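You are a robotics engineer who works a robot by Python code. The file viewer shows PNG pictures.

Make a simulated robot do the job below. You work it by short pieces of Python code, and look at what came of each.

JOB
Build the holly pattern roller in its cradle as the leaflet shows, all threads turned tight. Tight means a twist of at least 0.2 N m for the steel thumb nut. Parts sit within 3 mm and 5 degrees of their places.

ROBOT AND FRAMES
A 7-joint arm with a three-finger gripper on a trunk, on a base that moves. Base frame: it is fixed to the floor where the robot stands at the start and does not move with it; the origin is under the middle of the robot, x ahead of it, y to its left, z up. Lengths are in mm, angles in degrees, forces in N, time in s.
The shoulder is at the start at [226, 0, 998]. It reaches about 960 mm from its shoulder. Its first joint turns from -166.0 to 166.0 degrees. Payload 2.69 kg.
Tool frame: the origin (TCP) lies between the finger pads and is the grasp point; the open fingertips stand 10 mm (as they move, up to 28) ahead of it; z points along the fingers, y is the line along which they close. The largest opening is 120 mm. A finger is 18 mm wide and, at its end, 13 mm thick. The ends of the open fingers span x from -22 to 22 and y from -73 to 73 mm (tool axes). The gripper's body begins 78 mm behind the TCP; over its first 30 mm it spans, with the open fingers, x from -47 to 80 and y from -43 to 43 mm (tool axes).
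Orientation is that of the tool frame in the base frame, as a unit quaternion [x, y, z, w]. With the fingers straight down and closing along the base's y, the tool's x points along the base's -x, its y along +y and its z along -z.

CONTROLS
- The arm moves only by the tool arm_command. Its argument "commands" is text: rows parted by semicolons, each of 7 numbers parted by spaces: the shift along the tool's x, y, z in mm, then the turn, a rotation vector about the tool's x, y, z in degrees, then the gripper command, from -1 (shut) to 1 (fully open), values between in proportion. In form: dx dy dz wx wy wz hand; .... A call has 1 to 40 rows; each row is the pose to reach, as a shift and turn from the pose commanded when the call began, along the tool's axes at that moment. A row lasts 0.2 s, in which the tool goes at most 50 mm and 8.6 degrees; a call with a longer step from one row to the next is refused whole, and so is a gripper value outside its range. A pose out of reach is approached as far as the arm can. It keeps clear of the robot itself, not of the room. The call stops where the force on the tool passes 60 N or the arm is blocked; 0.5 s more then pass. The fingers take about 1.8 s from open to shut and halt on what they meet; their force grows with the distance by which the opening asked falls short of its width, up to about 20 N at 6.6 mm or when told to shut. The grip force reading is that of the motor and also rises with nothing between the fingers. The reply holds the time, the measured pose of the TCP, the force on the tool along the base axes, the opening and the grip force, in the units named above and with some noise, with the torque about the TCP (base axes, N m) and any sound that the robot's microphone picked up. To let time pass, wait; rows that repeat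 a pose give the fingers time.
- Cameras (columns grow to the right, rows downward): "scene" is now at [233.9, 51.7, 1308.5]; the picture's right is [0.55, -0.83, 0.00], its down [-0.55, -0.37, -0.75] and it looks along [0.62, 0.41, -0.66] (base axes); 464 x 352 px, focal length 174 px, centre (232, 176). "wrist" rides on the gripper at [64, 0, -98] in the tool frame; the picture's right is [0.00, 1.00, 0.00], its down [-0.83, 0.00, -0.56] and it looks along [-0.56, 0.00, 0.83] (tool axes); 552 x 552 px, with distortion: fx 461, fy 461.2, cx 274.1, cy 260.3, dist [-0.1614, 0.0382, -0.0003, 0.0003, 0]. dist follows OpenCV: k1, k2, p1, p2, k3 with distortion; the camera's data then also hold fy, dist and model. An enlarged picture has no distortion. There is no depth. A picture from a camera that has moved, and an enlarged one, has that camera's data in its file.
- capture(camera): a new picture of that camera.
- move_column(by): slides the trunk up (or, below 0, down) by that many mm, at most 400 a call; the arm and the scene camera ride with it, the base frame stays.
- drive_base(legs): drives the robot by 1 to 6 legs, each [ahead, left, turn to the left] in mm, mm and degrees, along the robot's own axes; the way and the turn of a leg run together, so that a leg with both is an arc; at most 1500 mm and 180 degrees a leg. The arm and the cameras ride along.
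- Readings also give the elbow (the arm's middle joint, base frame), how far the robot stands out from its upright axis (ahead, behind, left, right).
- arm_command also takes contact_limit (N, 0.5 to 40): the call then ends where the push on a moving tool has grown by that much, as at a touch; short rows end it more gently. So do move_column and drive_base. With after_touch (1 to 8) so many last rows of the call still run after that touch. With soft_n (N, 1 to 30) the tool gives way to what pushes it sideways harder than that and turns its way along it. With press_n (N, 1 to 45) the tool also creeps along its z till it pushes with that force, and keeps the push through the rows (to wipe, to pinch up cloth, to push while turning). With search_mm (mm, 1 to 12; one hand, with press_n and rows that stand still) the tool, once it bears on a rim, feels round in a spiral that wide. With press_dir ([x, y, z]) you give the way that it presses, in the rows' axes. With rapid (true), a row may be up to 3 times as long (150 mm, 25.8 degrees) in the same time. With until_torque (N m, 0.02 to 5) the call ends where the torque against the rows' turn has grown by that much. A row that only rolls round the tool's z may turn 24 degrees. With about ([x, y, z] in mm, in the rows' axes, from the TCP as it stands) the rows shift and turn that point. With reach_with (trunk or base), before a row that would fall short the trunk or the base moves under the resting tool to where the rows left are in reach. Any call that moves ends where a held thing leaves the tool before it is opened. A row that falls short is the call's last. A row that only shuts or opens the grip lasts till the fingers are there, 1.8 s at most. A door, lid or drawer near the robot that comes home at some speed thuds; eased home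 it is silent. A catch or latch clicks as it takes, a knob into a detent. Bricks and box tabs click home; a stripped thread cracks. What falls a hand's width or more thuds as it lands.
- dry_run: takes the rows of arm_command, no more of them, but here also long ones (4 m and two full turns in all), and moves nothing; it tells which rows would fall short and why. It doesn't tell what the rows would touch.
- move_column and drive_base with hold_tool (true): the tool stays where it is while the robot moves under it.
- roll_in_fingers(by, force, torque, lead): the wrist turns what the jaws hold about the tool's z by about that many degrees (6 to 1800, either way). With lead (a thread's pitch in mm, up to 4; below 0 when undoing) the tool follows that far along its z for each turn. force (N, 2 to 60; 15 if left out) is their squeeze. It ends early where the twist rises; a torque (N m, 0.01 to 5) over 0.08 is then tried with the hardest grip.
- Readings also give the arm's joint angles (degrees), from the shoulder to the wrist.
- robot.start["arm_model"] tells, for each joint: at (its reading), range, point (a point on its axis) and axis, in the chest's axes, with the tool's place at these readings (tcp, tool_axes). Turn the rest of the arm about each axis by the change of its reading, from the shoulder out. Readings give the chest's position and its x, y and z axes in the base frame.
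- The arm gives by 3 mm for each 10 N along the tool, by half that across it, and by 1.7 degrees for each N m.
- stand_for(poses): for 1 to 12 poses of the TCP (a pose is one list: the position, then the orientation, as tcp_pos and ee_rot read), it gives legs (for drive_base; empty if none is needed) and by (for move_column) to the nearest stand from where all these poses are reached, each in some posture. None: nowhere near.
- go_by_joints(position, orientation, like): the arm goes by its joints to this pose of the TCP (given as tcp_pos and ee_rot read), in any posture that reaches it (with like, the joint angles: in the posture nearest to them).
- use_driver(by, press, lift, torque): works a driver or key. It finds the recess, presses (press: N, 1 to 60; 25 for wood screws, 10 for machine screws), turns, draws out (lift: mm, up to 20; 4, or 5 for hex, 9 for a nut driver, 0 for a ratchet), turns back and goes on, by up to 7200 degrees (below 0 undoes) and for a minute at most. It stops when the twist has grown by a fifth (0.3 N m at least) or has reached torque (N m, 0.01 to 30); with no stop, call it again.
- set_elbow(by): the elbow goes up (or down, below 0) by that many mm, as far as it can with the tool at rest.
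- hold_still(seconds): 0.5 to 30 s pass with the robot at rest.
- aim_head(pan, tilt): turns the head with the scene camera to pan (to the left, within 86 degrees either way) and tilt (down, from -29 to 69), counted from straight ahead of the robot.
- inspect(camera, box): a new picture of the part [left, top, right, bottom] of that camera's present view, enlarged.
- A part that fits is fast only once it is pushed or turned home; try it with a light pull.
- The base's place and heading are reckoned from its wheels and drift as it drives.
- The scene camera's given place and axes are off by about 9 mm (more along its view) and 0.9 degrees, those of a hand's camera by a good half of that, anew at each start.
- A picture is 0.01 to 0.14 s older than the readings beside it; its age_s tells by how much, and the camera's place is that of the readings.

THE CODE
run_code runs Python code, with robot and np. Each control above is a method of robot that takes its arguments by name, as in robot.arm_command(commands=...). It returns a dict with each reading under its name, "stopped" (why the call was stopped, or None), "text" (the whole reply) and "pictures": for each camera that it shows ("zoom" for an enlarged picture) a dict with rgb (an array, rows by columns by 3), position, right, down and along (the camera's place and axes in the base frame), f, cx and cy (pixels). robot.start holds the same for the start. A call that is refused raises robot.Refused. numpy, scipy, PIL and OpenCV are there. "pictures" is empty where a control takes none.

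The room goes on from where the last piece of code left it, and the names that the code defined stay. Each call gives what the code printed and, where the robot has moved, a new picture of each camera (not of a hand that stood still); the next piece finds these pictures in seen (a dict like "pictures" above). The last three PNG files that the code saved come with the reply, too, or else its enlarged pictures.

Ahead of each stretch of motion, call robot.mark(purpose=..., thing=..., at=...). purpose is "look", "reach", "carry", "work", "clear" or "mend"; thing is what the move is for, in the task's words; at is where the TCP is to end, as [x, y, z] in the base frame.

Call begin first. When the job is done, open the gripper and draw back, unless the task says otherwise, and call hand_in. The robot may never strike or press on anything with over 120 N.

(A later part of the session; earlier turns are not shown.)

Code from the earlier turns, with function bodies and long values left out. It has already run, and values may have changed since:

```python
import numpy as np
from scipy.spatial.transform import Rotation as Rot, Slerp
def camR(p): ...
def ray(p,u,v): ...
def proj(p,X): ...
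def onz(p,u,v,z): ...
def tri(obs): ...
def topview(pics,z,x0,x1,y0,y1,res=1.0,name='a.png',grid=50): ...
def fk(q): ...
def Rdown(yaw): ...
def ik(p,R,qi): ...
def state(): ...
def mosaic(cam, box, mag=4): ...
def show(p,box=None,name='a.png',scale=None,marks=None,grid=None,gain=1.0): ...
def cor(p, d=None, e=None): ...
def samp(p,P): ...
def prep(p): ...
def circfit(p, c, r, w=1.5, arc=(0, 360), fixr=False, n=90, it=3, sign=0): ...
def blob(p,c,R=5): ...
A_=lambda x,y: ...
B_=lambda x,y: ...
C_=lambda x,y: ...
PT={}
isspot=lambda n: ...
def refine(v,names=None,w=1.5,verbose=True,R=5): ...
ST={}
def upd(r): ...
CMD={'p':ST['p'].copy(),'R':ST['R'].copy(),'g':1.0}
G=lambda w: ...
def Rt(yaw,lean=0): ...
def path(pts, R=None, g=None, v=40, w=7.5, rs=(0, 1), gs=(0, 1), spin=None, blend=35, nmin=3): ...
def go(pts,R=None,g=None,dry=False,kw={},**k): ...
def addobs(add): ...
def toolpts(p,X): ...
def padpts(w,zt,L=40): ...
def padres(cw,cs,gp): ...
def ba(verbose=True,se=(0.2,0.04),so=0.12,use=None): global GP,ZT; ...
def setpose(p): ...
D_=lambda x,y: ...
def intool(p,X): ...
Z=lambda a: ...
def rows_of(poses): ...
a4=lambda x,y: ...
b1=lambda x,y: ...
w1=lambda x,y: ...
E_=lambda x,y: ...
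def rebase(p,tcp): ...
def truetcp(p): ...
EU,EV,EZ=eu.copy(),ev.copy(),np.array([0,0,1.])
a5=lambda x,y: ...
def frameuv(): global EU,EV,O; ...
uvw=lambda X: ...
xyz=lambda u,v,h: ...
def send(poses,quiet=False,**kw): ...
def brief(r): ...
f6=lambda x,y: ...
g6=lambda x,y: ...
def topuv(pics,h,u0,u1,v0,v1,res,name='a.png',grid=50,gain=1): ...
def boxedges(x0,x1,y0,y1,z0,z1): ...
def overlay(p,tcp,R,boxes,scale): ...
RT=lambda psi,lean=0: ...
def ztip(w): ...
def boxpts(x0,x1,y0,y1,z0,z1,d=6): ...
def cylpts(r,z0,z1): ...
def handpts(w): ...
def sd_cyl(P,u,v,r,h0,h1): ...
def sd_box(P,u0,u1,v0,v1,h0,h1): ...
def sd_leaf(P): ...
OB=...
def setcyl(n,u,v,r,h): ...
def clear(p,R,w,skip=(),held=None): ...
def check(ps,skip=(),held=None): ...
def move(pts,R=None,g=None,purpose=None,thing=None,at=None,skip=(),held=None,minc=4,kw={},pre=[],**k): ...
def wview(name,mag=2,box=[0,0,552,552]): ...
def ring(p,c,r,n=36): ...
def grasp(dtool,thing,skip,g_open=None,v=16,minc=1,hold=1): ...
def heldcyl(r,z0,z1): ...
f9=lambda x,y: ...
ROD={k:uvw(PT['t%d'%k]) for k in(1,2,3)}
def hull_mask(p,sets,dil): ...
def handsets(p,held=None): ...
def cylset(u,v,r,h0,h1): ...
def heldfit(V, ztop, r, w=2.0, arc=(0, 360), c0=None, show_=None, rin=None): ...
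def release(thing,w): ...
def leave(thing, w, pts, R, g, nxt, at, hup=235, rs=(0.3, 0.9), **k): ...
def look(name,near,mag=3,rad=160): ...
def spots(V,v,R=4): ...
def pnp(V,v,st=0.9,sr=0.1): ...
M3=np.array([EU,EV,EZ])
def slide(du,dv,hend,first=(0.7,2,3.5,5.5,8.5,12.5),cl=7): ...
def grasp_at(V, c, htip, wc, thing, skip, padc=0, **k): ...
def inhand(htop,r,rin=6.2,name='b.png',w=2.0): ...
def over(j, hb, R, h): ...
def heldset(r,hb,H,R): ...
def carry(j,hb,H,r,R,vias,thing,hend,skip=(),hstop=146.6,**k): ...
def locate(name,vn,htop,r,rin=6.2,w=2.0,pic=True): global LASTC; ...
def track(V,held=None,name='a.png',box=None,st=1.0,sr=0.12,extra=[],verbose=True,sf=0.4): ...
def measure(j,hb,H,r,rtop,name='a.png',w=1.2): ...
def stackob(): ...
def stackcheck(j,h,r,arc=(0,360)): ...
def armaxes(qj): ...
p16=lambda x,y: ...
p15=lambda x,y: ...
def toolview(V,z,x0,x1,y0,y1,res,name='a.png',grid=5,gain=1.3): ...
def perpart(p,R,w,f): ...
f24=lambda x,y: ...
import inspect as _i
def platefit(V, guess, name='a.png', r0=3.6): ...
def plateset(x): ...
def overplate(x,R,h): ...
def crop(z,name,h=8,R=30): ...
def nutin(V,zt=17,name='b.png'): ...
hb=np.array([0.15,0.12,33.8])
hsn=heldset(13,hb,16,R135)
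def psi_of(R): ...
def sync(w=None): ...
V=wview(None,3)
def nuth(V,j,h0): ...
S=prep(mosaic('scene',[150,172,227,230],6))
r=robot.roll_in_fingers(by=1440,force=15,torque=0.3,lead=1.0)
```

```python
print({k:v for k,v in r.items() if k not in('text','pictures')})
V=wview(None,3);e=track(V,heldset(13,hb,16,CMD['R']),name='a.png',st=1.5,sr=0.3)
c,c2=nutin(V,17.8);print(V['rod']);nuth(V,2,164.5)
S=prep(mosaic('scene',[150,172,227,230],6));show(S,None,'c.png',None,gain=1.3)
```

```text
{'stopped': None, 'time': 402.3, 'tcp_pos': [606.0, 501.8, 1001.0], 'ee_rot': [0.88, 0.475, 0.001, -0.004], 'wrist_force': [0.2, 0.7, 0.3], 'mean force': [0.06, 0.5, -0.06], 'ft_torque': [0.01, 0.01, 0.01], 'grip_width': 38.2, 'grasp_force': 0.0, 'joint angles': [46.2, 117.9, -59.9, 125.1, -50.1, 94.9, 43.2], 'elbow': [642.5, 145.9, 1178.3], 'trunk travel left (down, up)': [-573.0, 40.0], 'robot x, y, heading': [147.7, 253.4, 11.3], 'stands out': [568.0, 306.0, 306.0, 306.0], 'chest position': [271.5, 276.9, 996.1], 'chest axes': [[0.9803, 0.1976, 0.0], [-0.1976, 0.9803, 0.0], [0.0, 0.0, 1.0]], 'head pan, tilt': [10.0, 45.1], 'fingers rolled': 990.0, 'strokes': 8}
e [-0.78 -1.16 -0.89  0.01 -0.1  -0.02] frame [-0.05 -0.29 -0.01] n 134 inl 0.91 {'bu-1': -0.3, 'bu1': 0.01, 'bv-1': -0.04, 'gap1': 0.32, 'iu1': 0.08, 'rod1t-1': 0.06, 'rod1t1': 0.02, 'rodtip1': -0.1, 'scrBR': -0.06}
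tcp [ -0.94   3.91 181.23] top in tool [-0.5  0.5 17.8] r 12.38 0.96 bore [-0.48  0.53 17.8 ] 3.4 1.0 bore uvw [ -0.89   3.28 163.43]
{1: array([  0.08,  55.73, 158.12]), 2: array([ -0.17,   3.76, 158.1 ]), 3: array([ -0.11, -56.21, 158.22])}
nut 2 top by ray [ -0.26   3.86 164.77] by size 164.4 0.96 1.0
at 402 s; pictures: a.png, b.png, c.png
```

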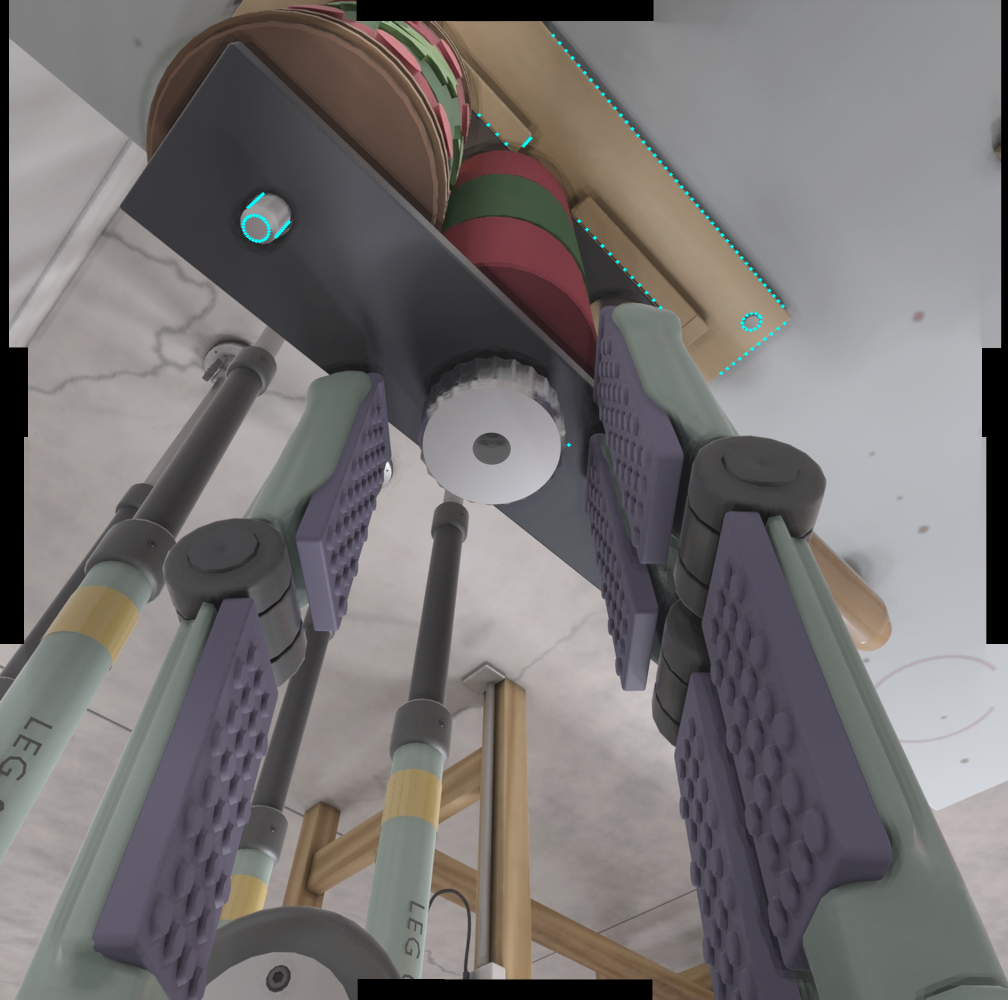

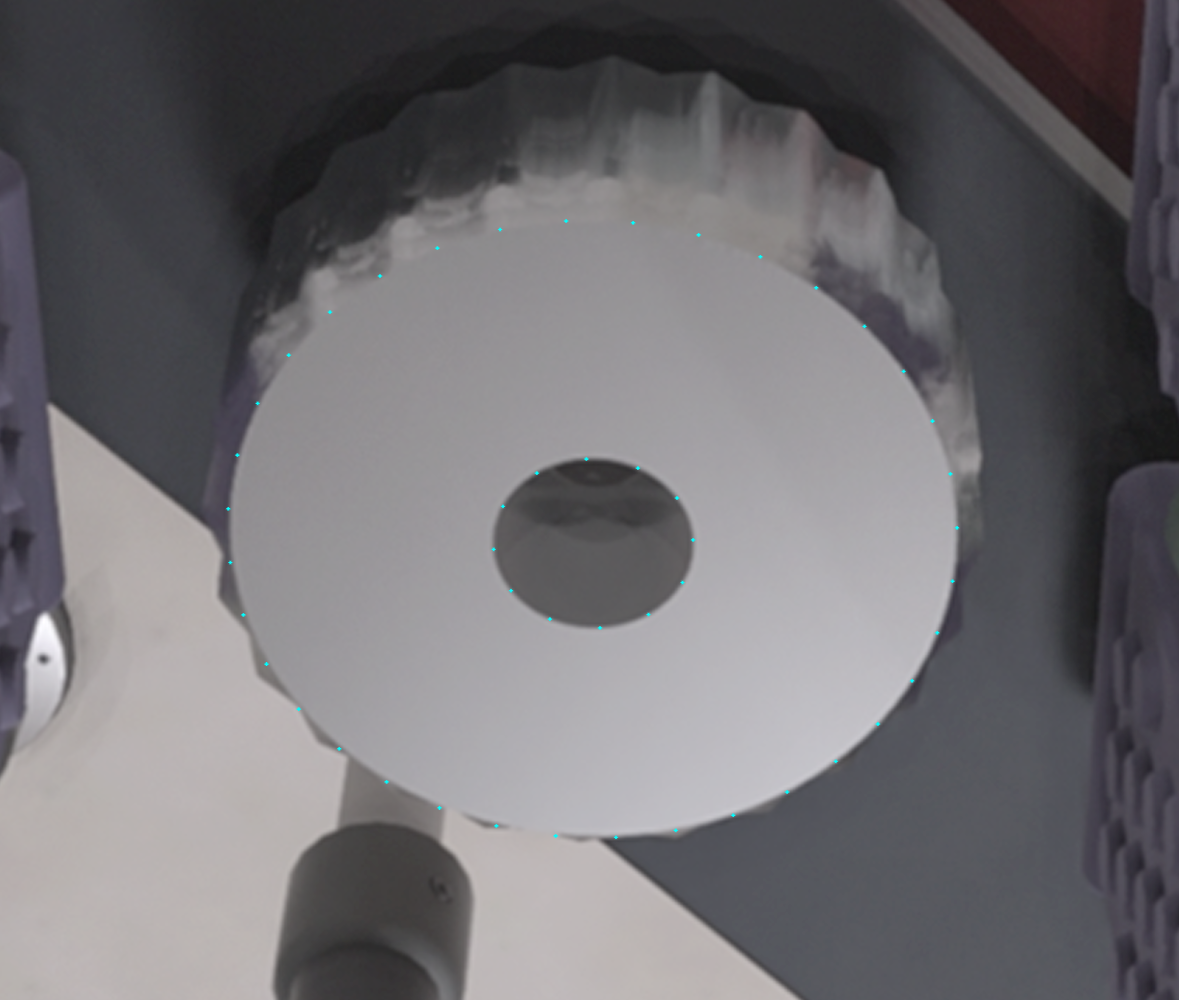

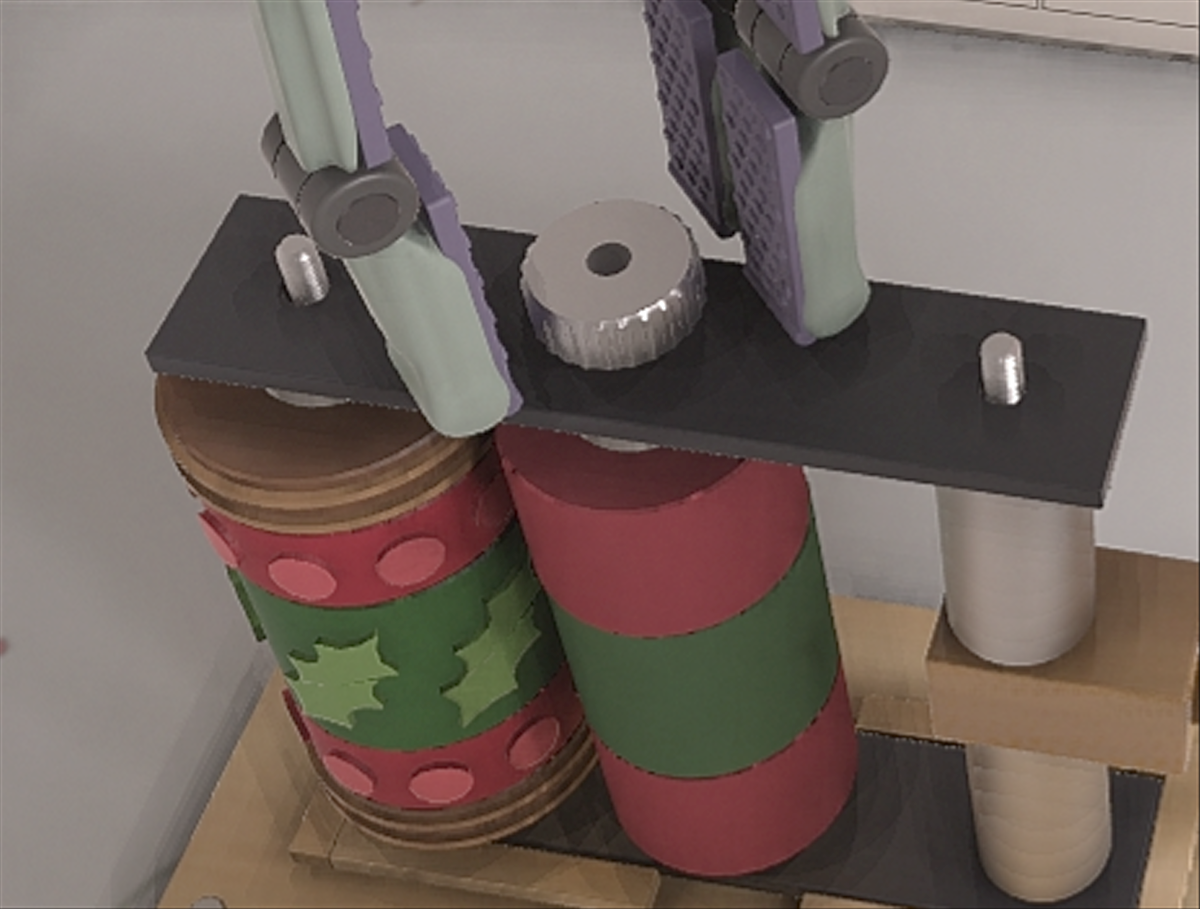

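```python
def twist(deg,step,tq,dp=np.zeros(3),close=True,lead=1.0):
    p=CMD['p']+dp;R0=CMD['R'];ps=[]
    if close:ps+=([(p,R0,CMD['g'])] if np.any(dp) else [])+[(p,R0,-1)]
    n=int(round(deg/step))
    for k in range(1,n+1):ps.append((p+R0[:,2]*lead*k*step/360,R0@Rot.from_euler('z',k*step,degrees=True).as_matrix(),-1))
    r=send(ps,until_torque=tq);print('psi',psi_of(R0),'->',psi_of(ST['R']),uvw(ST['p']));return r
robot.mark(purpose='work',thing='steel thumb nut',at=CMD['p'].round(1).tolist())
r=twist(114,3,0.3);print(r['text'])
```

```text
time=406.9 | tcp_pos=[606.5, 502.0, 1000.9] | wrist_force=[0.3, -0.2, -1.2] | ft_torque=[0.05, 0.06, -0.08] | grip_width=24.8 | grasp_force=19.5 | joint angles=[43.2, 113.6, -58.4, 124.9, -52.4, 99.2, 67.4] | chest z 994.3 stopped in row 9: the torque grew by the amount asked; the commanded pose is now the measured one
psi 44.625183797207875 -> 23.654782748903287 [ -1.01   2.58 181.01]
time: 406.9
tcp_pos: [606.5, 502.0, 1000.9]
ee_rot: [0.952, 0.307, 0.001, -0.002]
wrist_force: [0.3, -0.2, -1.2]
ft_torque: [0.05, 0.06, -0.08]
grip_width: 24.8
grasp_force: 19.5
joint angles: [43.2, 113.6, -58.4, 124.9, -52.4, 99.2, 67.4]
elbow: [659.9, 152.5, 1159.1]
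joints allow a turn about the tool's z of: [110.0, -250.0]
trunk travel left (down, up): [-571.0, 42.0]
robot x, y, heading: [147.7, 253.4, 11.3]
stands out: [583.0, 306.0, 306.0, 306.0]
chest position: [271.1, 277.1, 994.3]
chest axes: [[0.9803, 0.1976, 0.0], [-0.1976, 0.9803, 0.0], [0.0, 0.0, 1.0]]
head pan, tilt: [10.0, 45.1]
stopped in row 9: the torque grew by the amount asked; the commanded pose is now the measured one
at 407 s; pictures: scene, wrist
```

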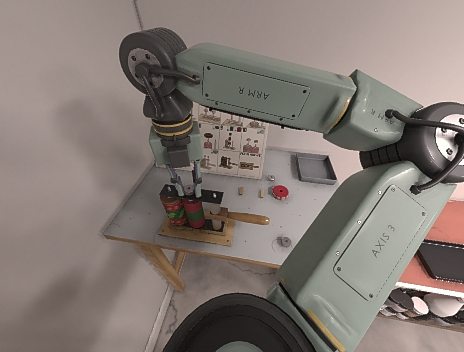

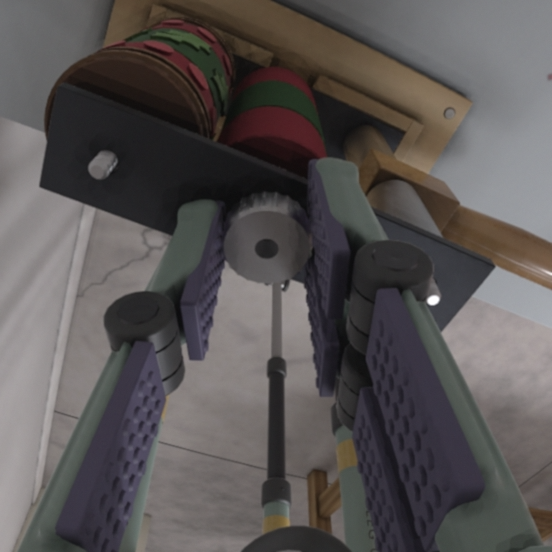

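```python
def leanon(deg):
    p=CMD['p'];R0=CMD['R'];Rz=lambda a:R0@Rot.from_euler('z',a,degrees=True).as_matrix()
    ps=[(p,Rz(a),-1) for a in np.arange(1,deg+.01,1)]+[(p,Rz(deg),-1)]*2
    r=send(ps);print('psi',psi_of(R0),'->',psi_of(ST['R']));return r
r=leanon(4)
```

```text
time=408.1 | tcp_pos=[607.5, 502.5, 1001.4] | wrist_force=[0.8, -0.7, 0.0] | mean force=[0.32, 0.21, 0.0] | ft_torque=[-0.07, -0.06, 0.23] | grip_width=25.4 | grasp_force=19.7 | joint angles=[43.7, 114.5, -58.7, 124.9, -52.1, 98.4, 70.1] | chest z 994.3
psi 23.654782748903287 -> 20.31821044185254
at 408 s; pictures: scene, wrist
```

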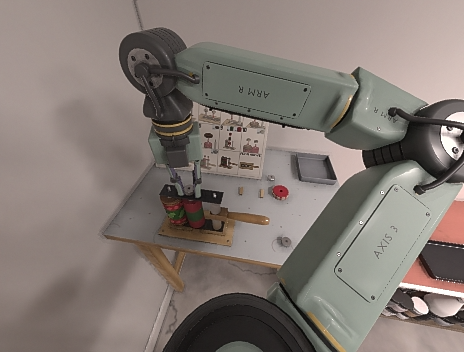

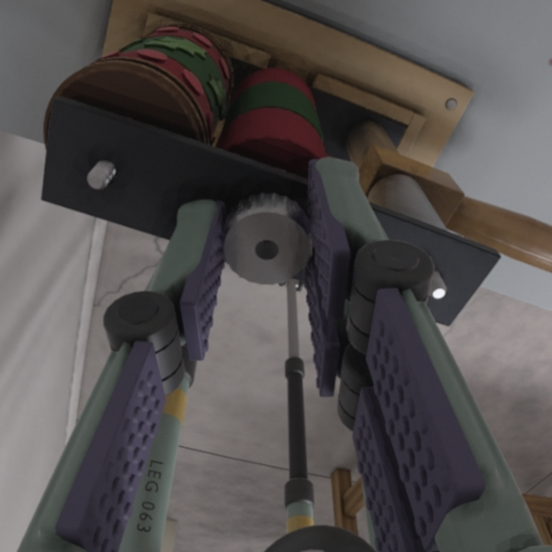

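```python
OB['n2']=lambda P:sd_cyl(P,ROD[2][0],ROD[2][1],13,148,165)
nf=uvw(PT['nutF']);u0=uvw(CMD['p']);print(u0)
g0=CMD['g'];CMD['g']=G(40)
for psi in (60,75,90):
    pts=[xyz(u0[0],u0[1],214),xyz(25,-110,214),xyz(15,-235,170),xyz(nf[0],nf[1],110),xyz(nf[0],nf[1],62)]
    ps=path(pts,RT(psi),G(40),v=46,blend=45,rs=(0.2,0.8));print(psi,len(ps),check(ps),check(ps[2:]),robot.dry_run(commands=rows_of(ps+[(xyz(nf[0],nf[1],33),RT(psi),G(40))]))['text'])
CMD['g']=g0
```

```text
[ -1.01   2.58 181.01]
60 11 (5.6, 'n2', 0) (4.6, 'n2', 0) every row is in reach
75 15 (4.3, 'n2', 1) (3.0, 'n2', 0) every row is in reach
90 19 (5.0, 'n2', 1) (2.1, 'n2', 0) every row is in reach
at 408 s; pictures: scene, wrist
```

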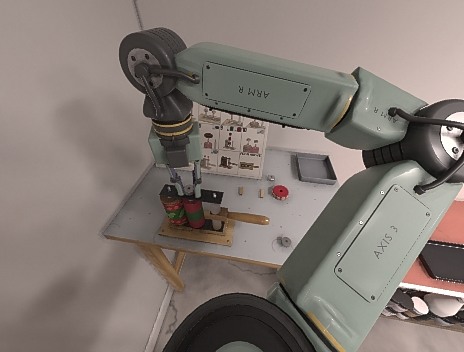

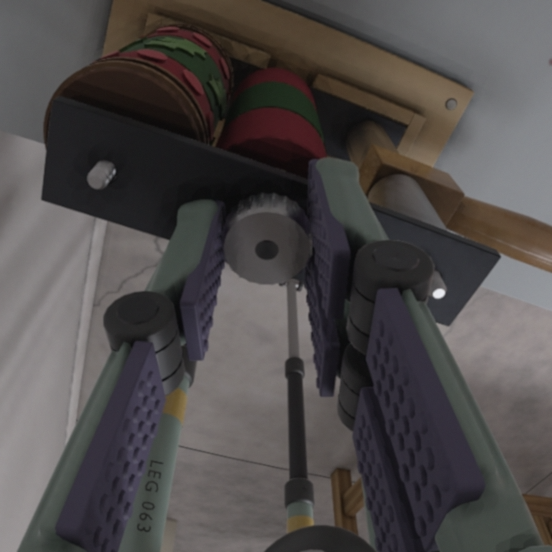

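```python
release('steel thumb nut',40)
R90=RT(90)
pts=[xyz(u0[0],u0[1],228),xyz(30,-120,215),xyz(15,-235,165),xyz(nf[0],nf[1],110),xyz(nf[0],nf[1],62)]
r=move(pts,R90,G(40),'reach','steel thumb nut',xyz(nf[0],nf[1],33),minc=4,v=46,blend=28,rs=(0.2,0.85))
c,V=locate('nutF','N2',16,12.3,rin=3.38,w=1.5)
```

```text
time=408.9 | tcp_pos=[607.4, 502.5, 1001.4] | wrist_force=[0.2, -0.6, 0.2] | mean force=[0.15, 0.04, 0.14] | ft_torque=[-0.03, 0.0, 0.01] | grip_width=40.0 | grasp_force=0.1 | joint angles=[43.8, 114.6, -58.7, 124.9, -52.0, 98.3, 70.6] | chest z 994.3
rows 17 clearance (5.7, 'top', 0)
time=412.7 | tcp_pos=[646.9, 250.7, 883.4] | wrist_force=[0.2, -0.2, 0.1] | ft_torque=[0.0, 0.04, 0.04] | grip_width=40.0 | grasp_force=0.1 | joint angles=[94.9, 102.2, -68.7, 140.9, -65.7, 93.3, -42.3] | chest z 993.1
spots [('s19', [-1.6, 0.7])]
e [ 1.25  0.72  0.07  0.02 -0.03  0.  ]
nutF [ -17.  -252.8   16. ] off map [-0.31 -0.89] r 12.11 1.0 bore [0.01 0.01] 3.34 1.0 in tool [-0.35 -2.55 46.82]
at 413 s; pictures: scene, wrist, b.png
```

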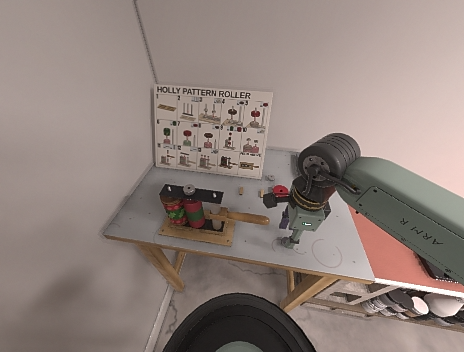

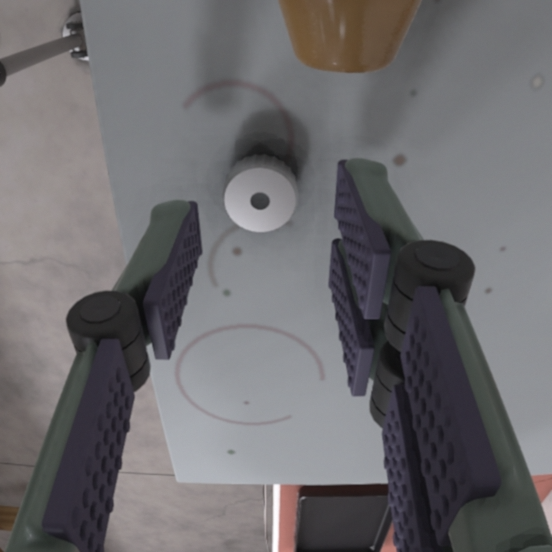

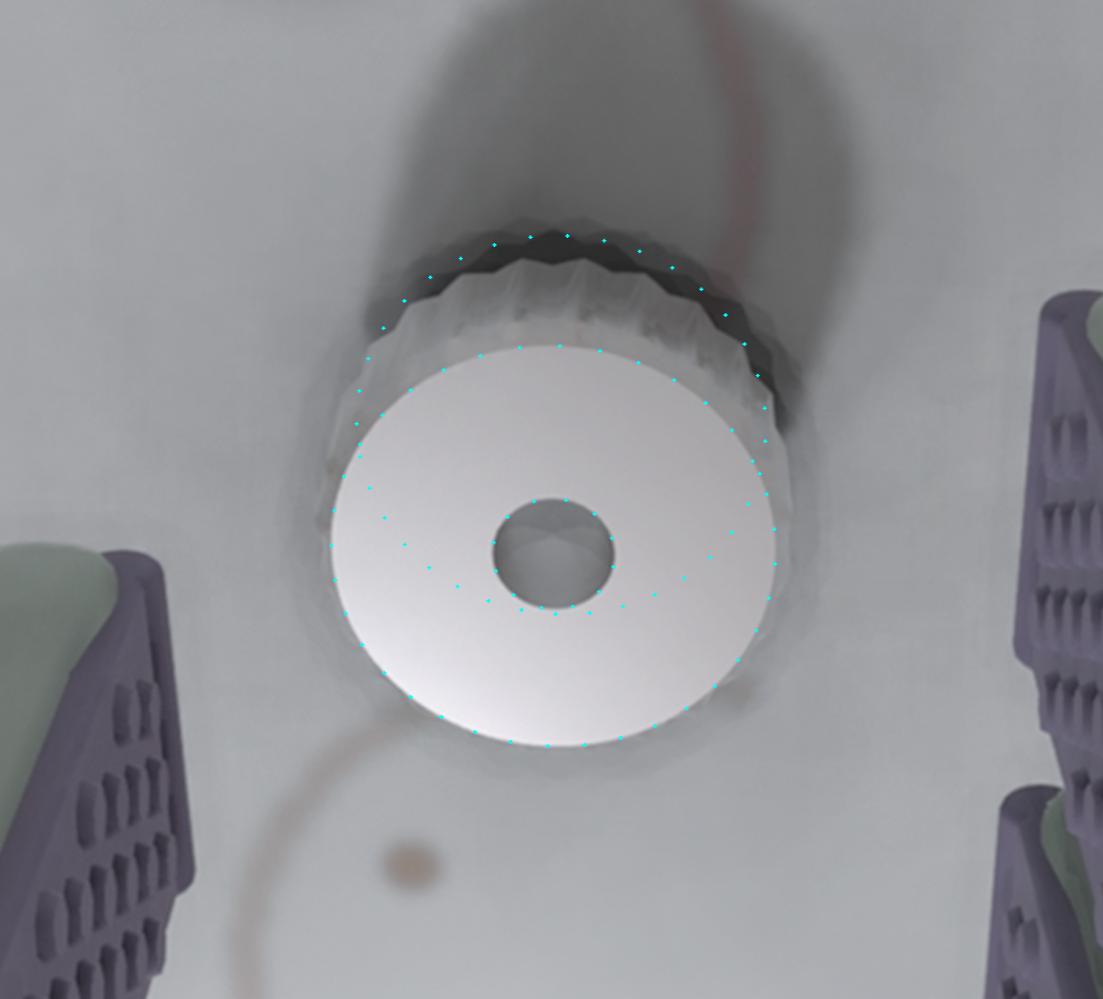

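```python
r=grasp_at(V,c-0.3*EV,4.6,26,'steel thumb nut',['nutF'],g_open=G(38))
V=wview('N3',3);spots(V,'N3');pnp(V,'N3');t,R=truetcp(V);c,c2=nutin(V,17.8)
```

```text
arm err [ 2.04 -0.54  0.82] move [ -1.2   -0.91 -29.68]
clearance (30.1, 'handle', 0)
time=414.3 | tcp_pos=[647.4, 248.8, 853.5] | wrist_force=[0.0, -0.5, 0.1] | mean force=[-0.27, -0.14, 0.16] | ft_torque=[0.0, 0.0, 0.0] | grip_width=25.1 | grasp_force=19.9 | joint angles=[95.1, 100.4, -73.8, 142.8, -70.7, 91.2, -41.8] | chest z 993.1
spots [('s2', [-1.6, -0.4]), ('s3', [-1.6, -0.5]), ('s19', [-1.2, -0.3])]
e [ 1.24 -0.1  -0.52 -0.   -0.04  0.02]
tcp [ -15.31 -252.72   33.08] top in tool [-0.52  0.3  17.8 ] r 12.28 1.0 bore [-0.52  0.31 17.8 ] 3.38 1.0 bore uvw [ -15.   -253.19   15.28]
at 414 s; pictures: scene, wrist, b.png
```

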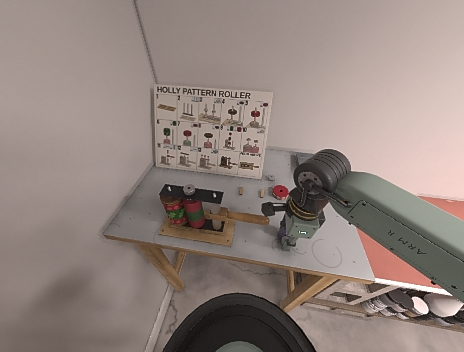

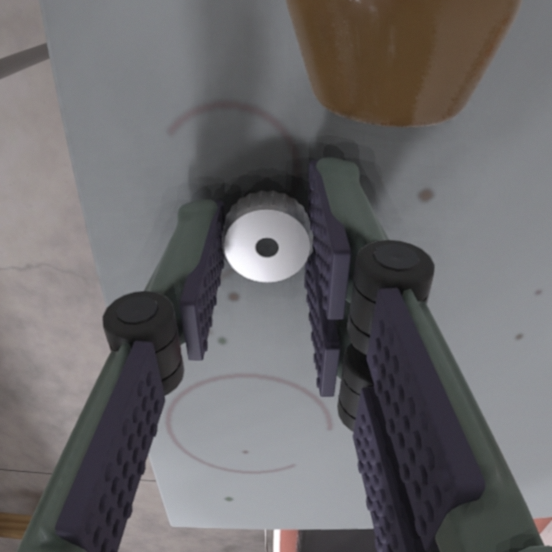

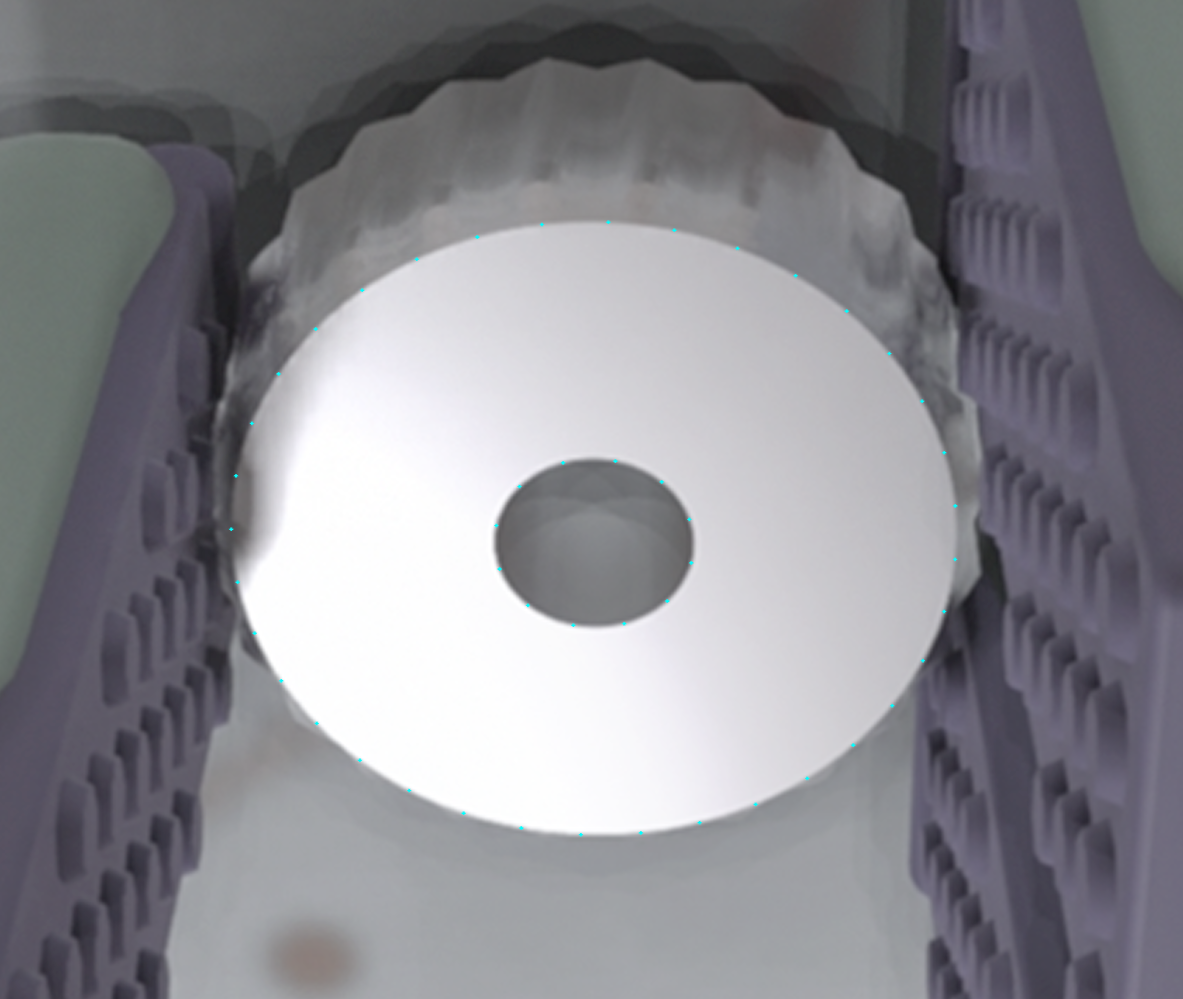

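```python
OB.pop('nutF',None);hb=np.array([-0.2,0.3,33.2]);hsn=heldset(13,hb,16,R90)
def Rz(R0,a):return R0@Rot.from_euler('z',a,degrees=True).as_matrix()
for psi in (165,180,200,215):
    Rn=RT(psi);hv=over(3,hb,Rn,163)
    pts=[xyz(nf[0],nf[1],120),xyz(25,-205,190),xyz(25,-110,225),hv+[0,0,20],hv]
    ps=path(pts,Rn,None,v=42,blend=45,rs=(0.15,0.9),w=8.2)
    ex=[(hv-11*EZ,Rn,-1)]+[(hv-12*EZ,Rz(Rn,a),-1) for a in range(24,241,24)]
    print(psi,len(ps),check(ps,['t3'],hsn),robot.dry_run(commands=rows_of(ps+ex))['text'])
```

```text
165 15 (14.0, 'top', 14) every row is in reach
180 18 (14.0, 'top', 17) every row is in reach
200 22 (14.0, 'top', 21) every row is in reach
215 24 (13.9, 'n2', 23) every row is in reach
at 414 s; pictures: scene, wrist
```

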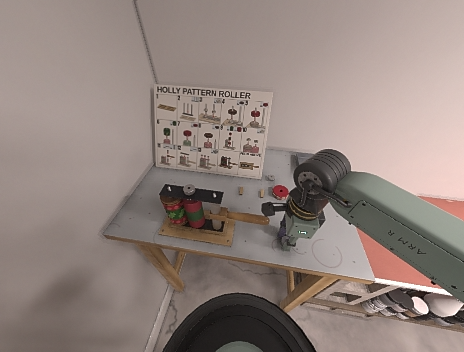

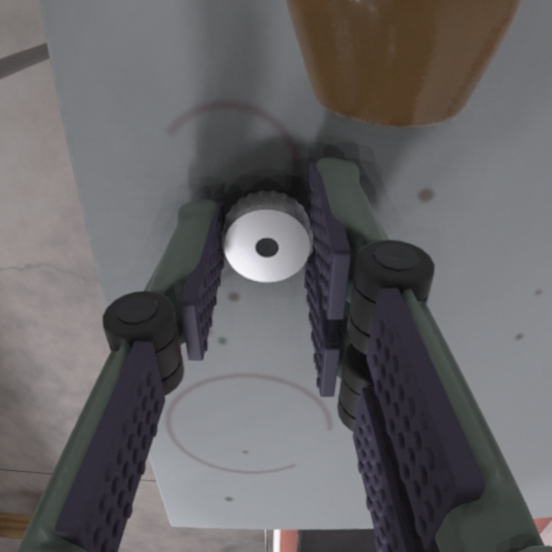

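```python
Rn=RT(135);hv=over(3,hb,Rn,163)
pts=[xyz(nf[0],nf[1],120),xyz(25,-205,190),xyz(25,-110,225),hv+[0,0,20],hv]
r=move(pts,Rn,None,'carry','steel thumb nut',over(3,hb,Rn,153),skip=['t3'],held=hsn,v=42,blend=45,rs=(0.15,0.85))
V=wview(None,3);e=track(V,hsn,name='a.png');c,c2=nutin(V,17.3);print(V['rod'])
q=cor(V);cn,rf,m,sh=circfit(q,xyz(*ROD[2][:2],164.5),12.25,1.5);cn,rf,m,sh=circfit(q,cn,rf,0.5);cb,rb,m,sb=circfit(q,cn,3.38,0.6);print('nut2',uvw(cn),rf,sh,uvw(cb),rb,sb)
```

```text
rows 11 clearance (13.6, 'n2', 10)
time=417.0 | tcp_pos=[620.2, 444.5, 1014.2] | wrist_force=[1.0, 0.0, -0.3] | ft_torque=[-0.03, 0.04, -0.05] | grip_width=25.1 | grasp_force=19.8 | joint angles=[57.3, 116.0, -54.4, 126.7, -47.9, 98.8, -54.6] | chest z 993.5
e [ 0.22  0.03 -0.1   0.06 -0.02 -0.  ] frame [ 0.21 -0.14  0.  ] n 132 inl 0.75 {'bu-1': -0.01, 'bu1': -0.27, 'bv-1': 0.0, 'iu-1': -0.15, 'iu1': 0.1, 'iv-1': -0.5, 'rod2t-1': -0.01, 'rod2t1': 0.17, 'rodtip2': 0.09, 'scrFR': -0.07}
tcp [  0.02 -56.02 195.81] top in tool [-0.26  0.33 17.3 ] r 12.22 0.94 bore [-0.24  0.32 17.3 ] 3.37 1.0 bore uvw [  0.47 -55.85 178.51]
{1: array([  0.35,  55.88, 158.12]), 2: array([  0.08,   3.9 , 158.1 ]), 3: array([  0.13, -56.07, 158.22])}
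nut2 [ -0.16   3.04 164.5 ] 13.008040718397703 0.8888888888888888 [  0.56   3.14 164.5 ] 3.3912264859717234 1.0
at 417 s; pictures: scene, wrist, a.png, b.png
```

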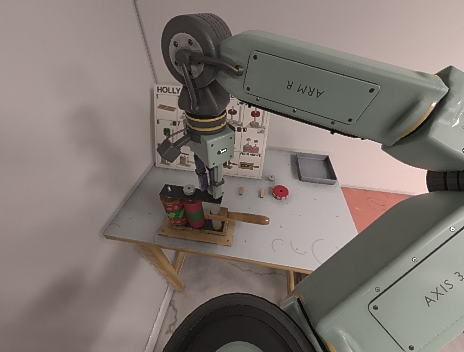

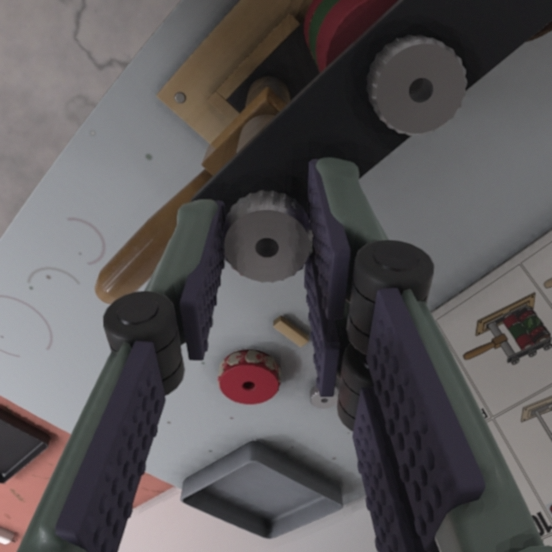

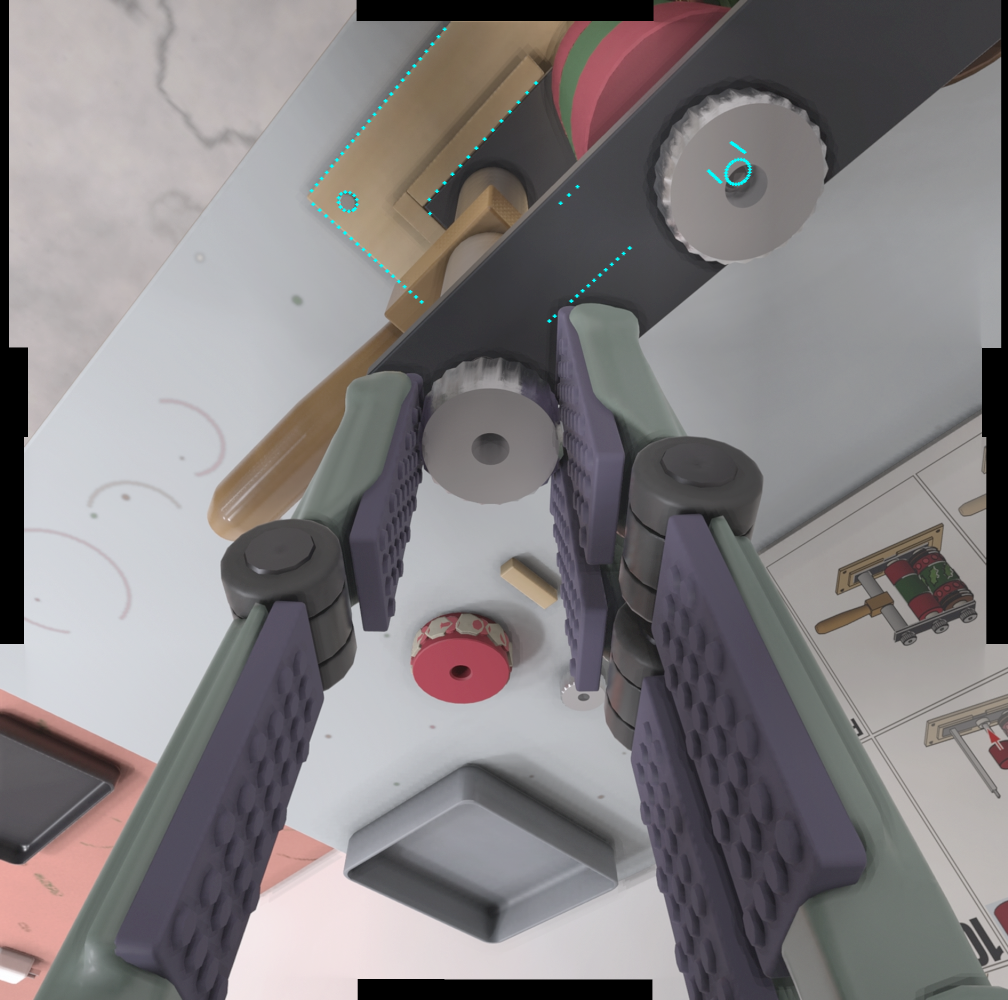

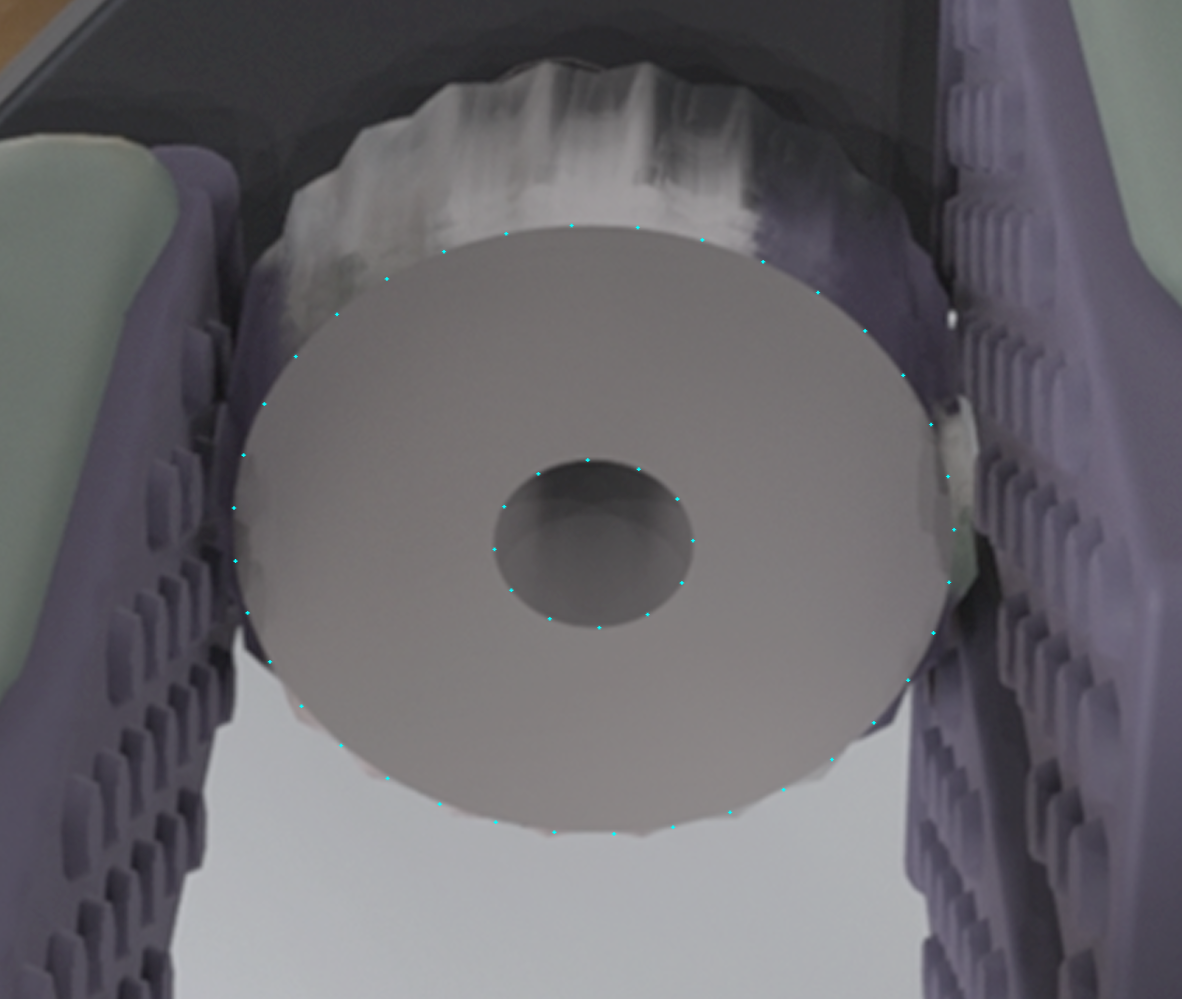

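```python
S=prep(mosaic('scene',[155,172,232,230],6));S['e']=np.zeros(6);qs=cor(S);print(uvw(qs['position']))
cb2,rb,m,sb=circfit(qs,xyz(0,4,164.5),3.38,2.0);cb2,rb,m,sb=circfit(qs,cb2,3.38,0.6);print('nut2 bore',uvw(cb2),rb,sb)
uv=np.vstack([proj(qs,xyz(*ROD[j])) for j in (1,2,3)])
show(S,[uv[:,0].min()-50,uv[:,1].min()-90,uv[:,0].max()+70,uv[:,1].max()+60],'a.png',None,marks=np.vstack([ring(qs,cb2,rb,12)]+[ring(qs,xyz(*ROD[j])+(cb2-xyz(*ROD[2][:2],164.5)),2,10) for j in(1,3)]),gain=1.2)
topuv([q],148.6,-35,35,-80,30,0.1,'b.png',grid=5,gain=1.6);
```

```text
[-250.21 -134.66  472.94]
nut2 bore [  0.36   4.08 164.5 ] 3.309660634570314 1.0
at 417 s; pictures: a.png, b.png
```

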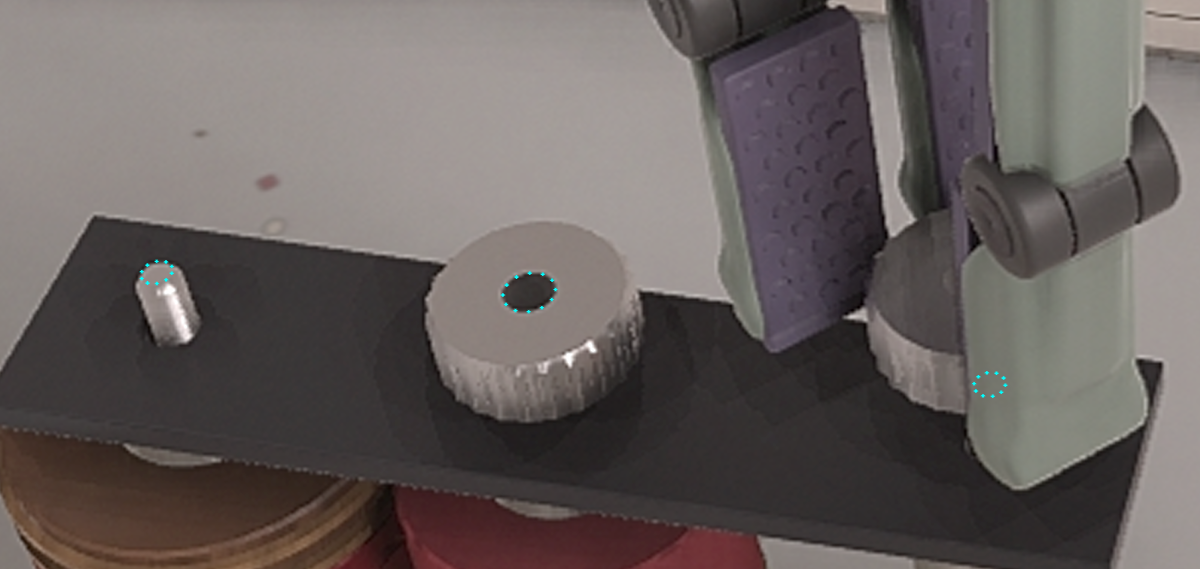

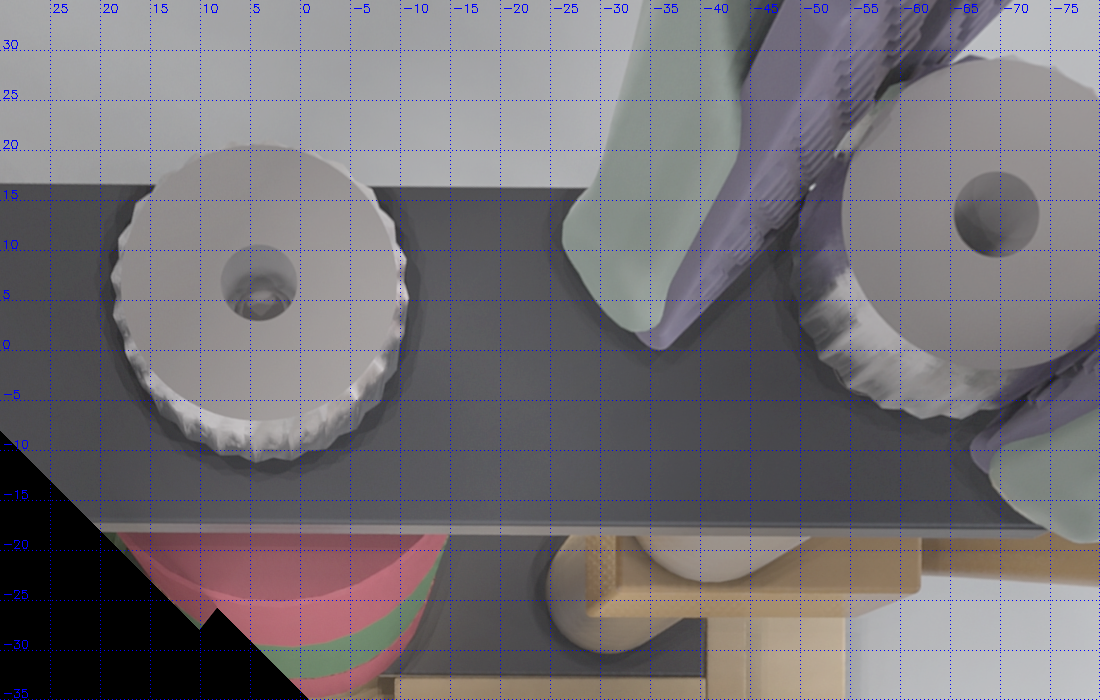

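```python
t,R=truetcp(V);print(M3@(t-CMD['p']))
p1=CMD['p']-0.6*EU-0.8*EV;R=CMD['R'].copy()
robot.mark(purpose='carry',thing='steel thumb nut',at=(p1-10.5*EZ).round(1).tolist())
r=send([(p1-x*EZ,R,-1) for x in (1.2,2.6,4,5.5,7,8.5,9.5,10.5,11.5,12.5)],contact_limit=3)
print(uvw(CMD['p']),uvw(ST['p']))
def ref2(V):
    q=cor(V);cb,rb,m,sb=circfit(q,xyz(0.2,3.5,164.7),3.38,1.4);cb,rb,m,sb=circfit(q,cb,3.38,0.5);print('nut2',uvw(cb),round(rb,2),sb);return uvw(cb)
V=wview(None,3);e=track(V,hsn,name=None);c,c2=nutin(V,17.3);ref2(V)
S=prep(mosaic('scene',[155,172,232,230],6));show(S,None,'a.png',None,gain=1.3)
```

```text
[ 0.45 -0.03 -0.39]
time=418.7 | tcp_pos=[619.9, 445.1, 1010.0] | wrist_force=[-0.2, 0.7, 0.1] | ft_torque=[-0.01, 0.03, 0.0] | grip_width=25.1 | grasp_force=20.1 | joint angles=[57.3, 115.6, -55.0, 127.3, -48.5, 98.4, -54.5] | chest z 993.5 stopped in row 6: the force on the tool changed by as much as was asked; the commanded pose now lies on the row's line, as far along as the tool got
[ -1.03 -56.79 190.11] [  0.17 -55.87 190.11]
e [ 0.54  0.13  0.64  0.06 -0.07 -0.03] frame [0.24 0.04 0.  ] n 129 inl 0.71 {'bu-1': 0.01, 'bu1': -0.19, 'bv-1': -0.02, 'iu-1': -0.26, 'iu1': 0.05, 'iv-1': -0.55, 'rod2t-1': -0.14, 'rod2t1': -0.04, 'rodtip2': 0.26, 'scrFR': -0.05}
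tcp [  0.21 -56.42 189.73] top in tool [-0.26  0.33 17.3 ] r 12.23 0.94 bore [-0.24  0.32 17.3 ] 3.38 1.0 bore uvw [  0.69 -56.29 172.43]
nut2 [ -0.13   3.05 164.7 ] 3.37 1.0
at 419 s; pictures: scene, wrist, b.png, a.png
```

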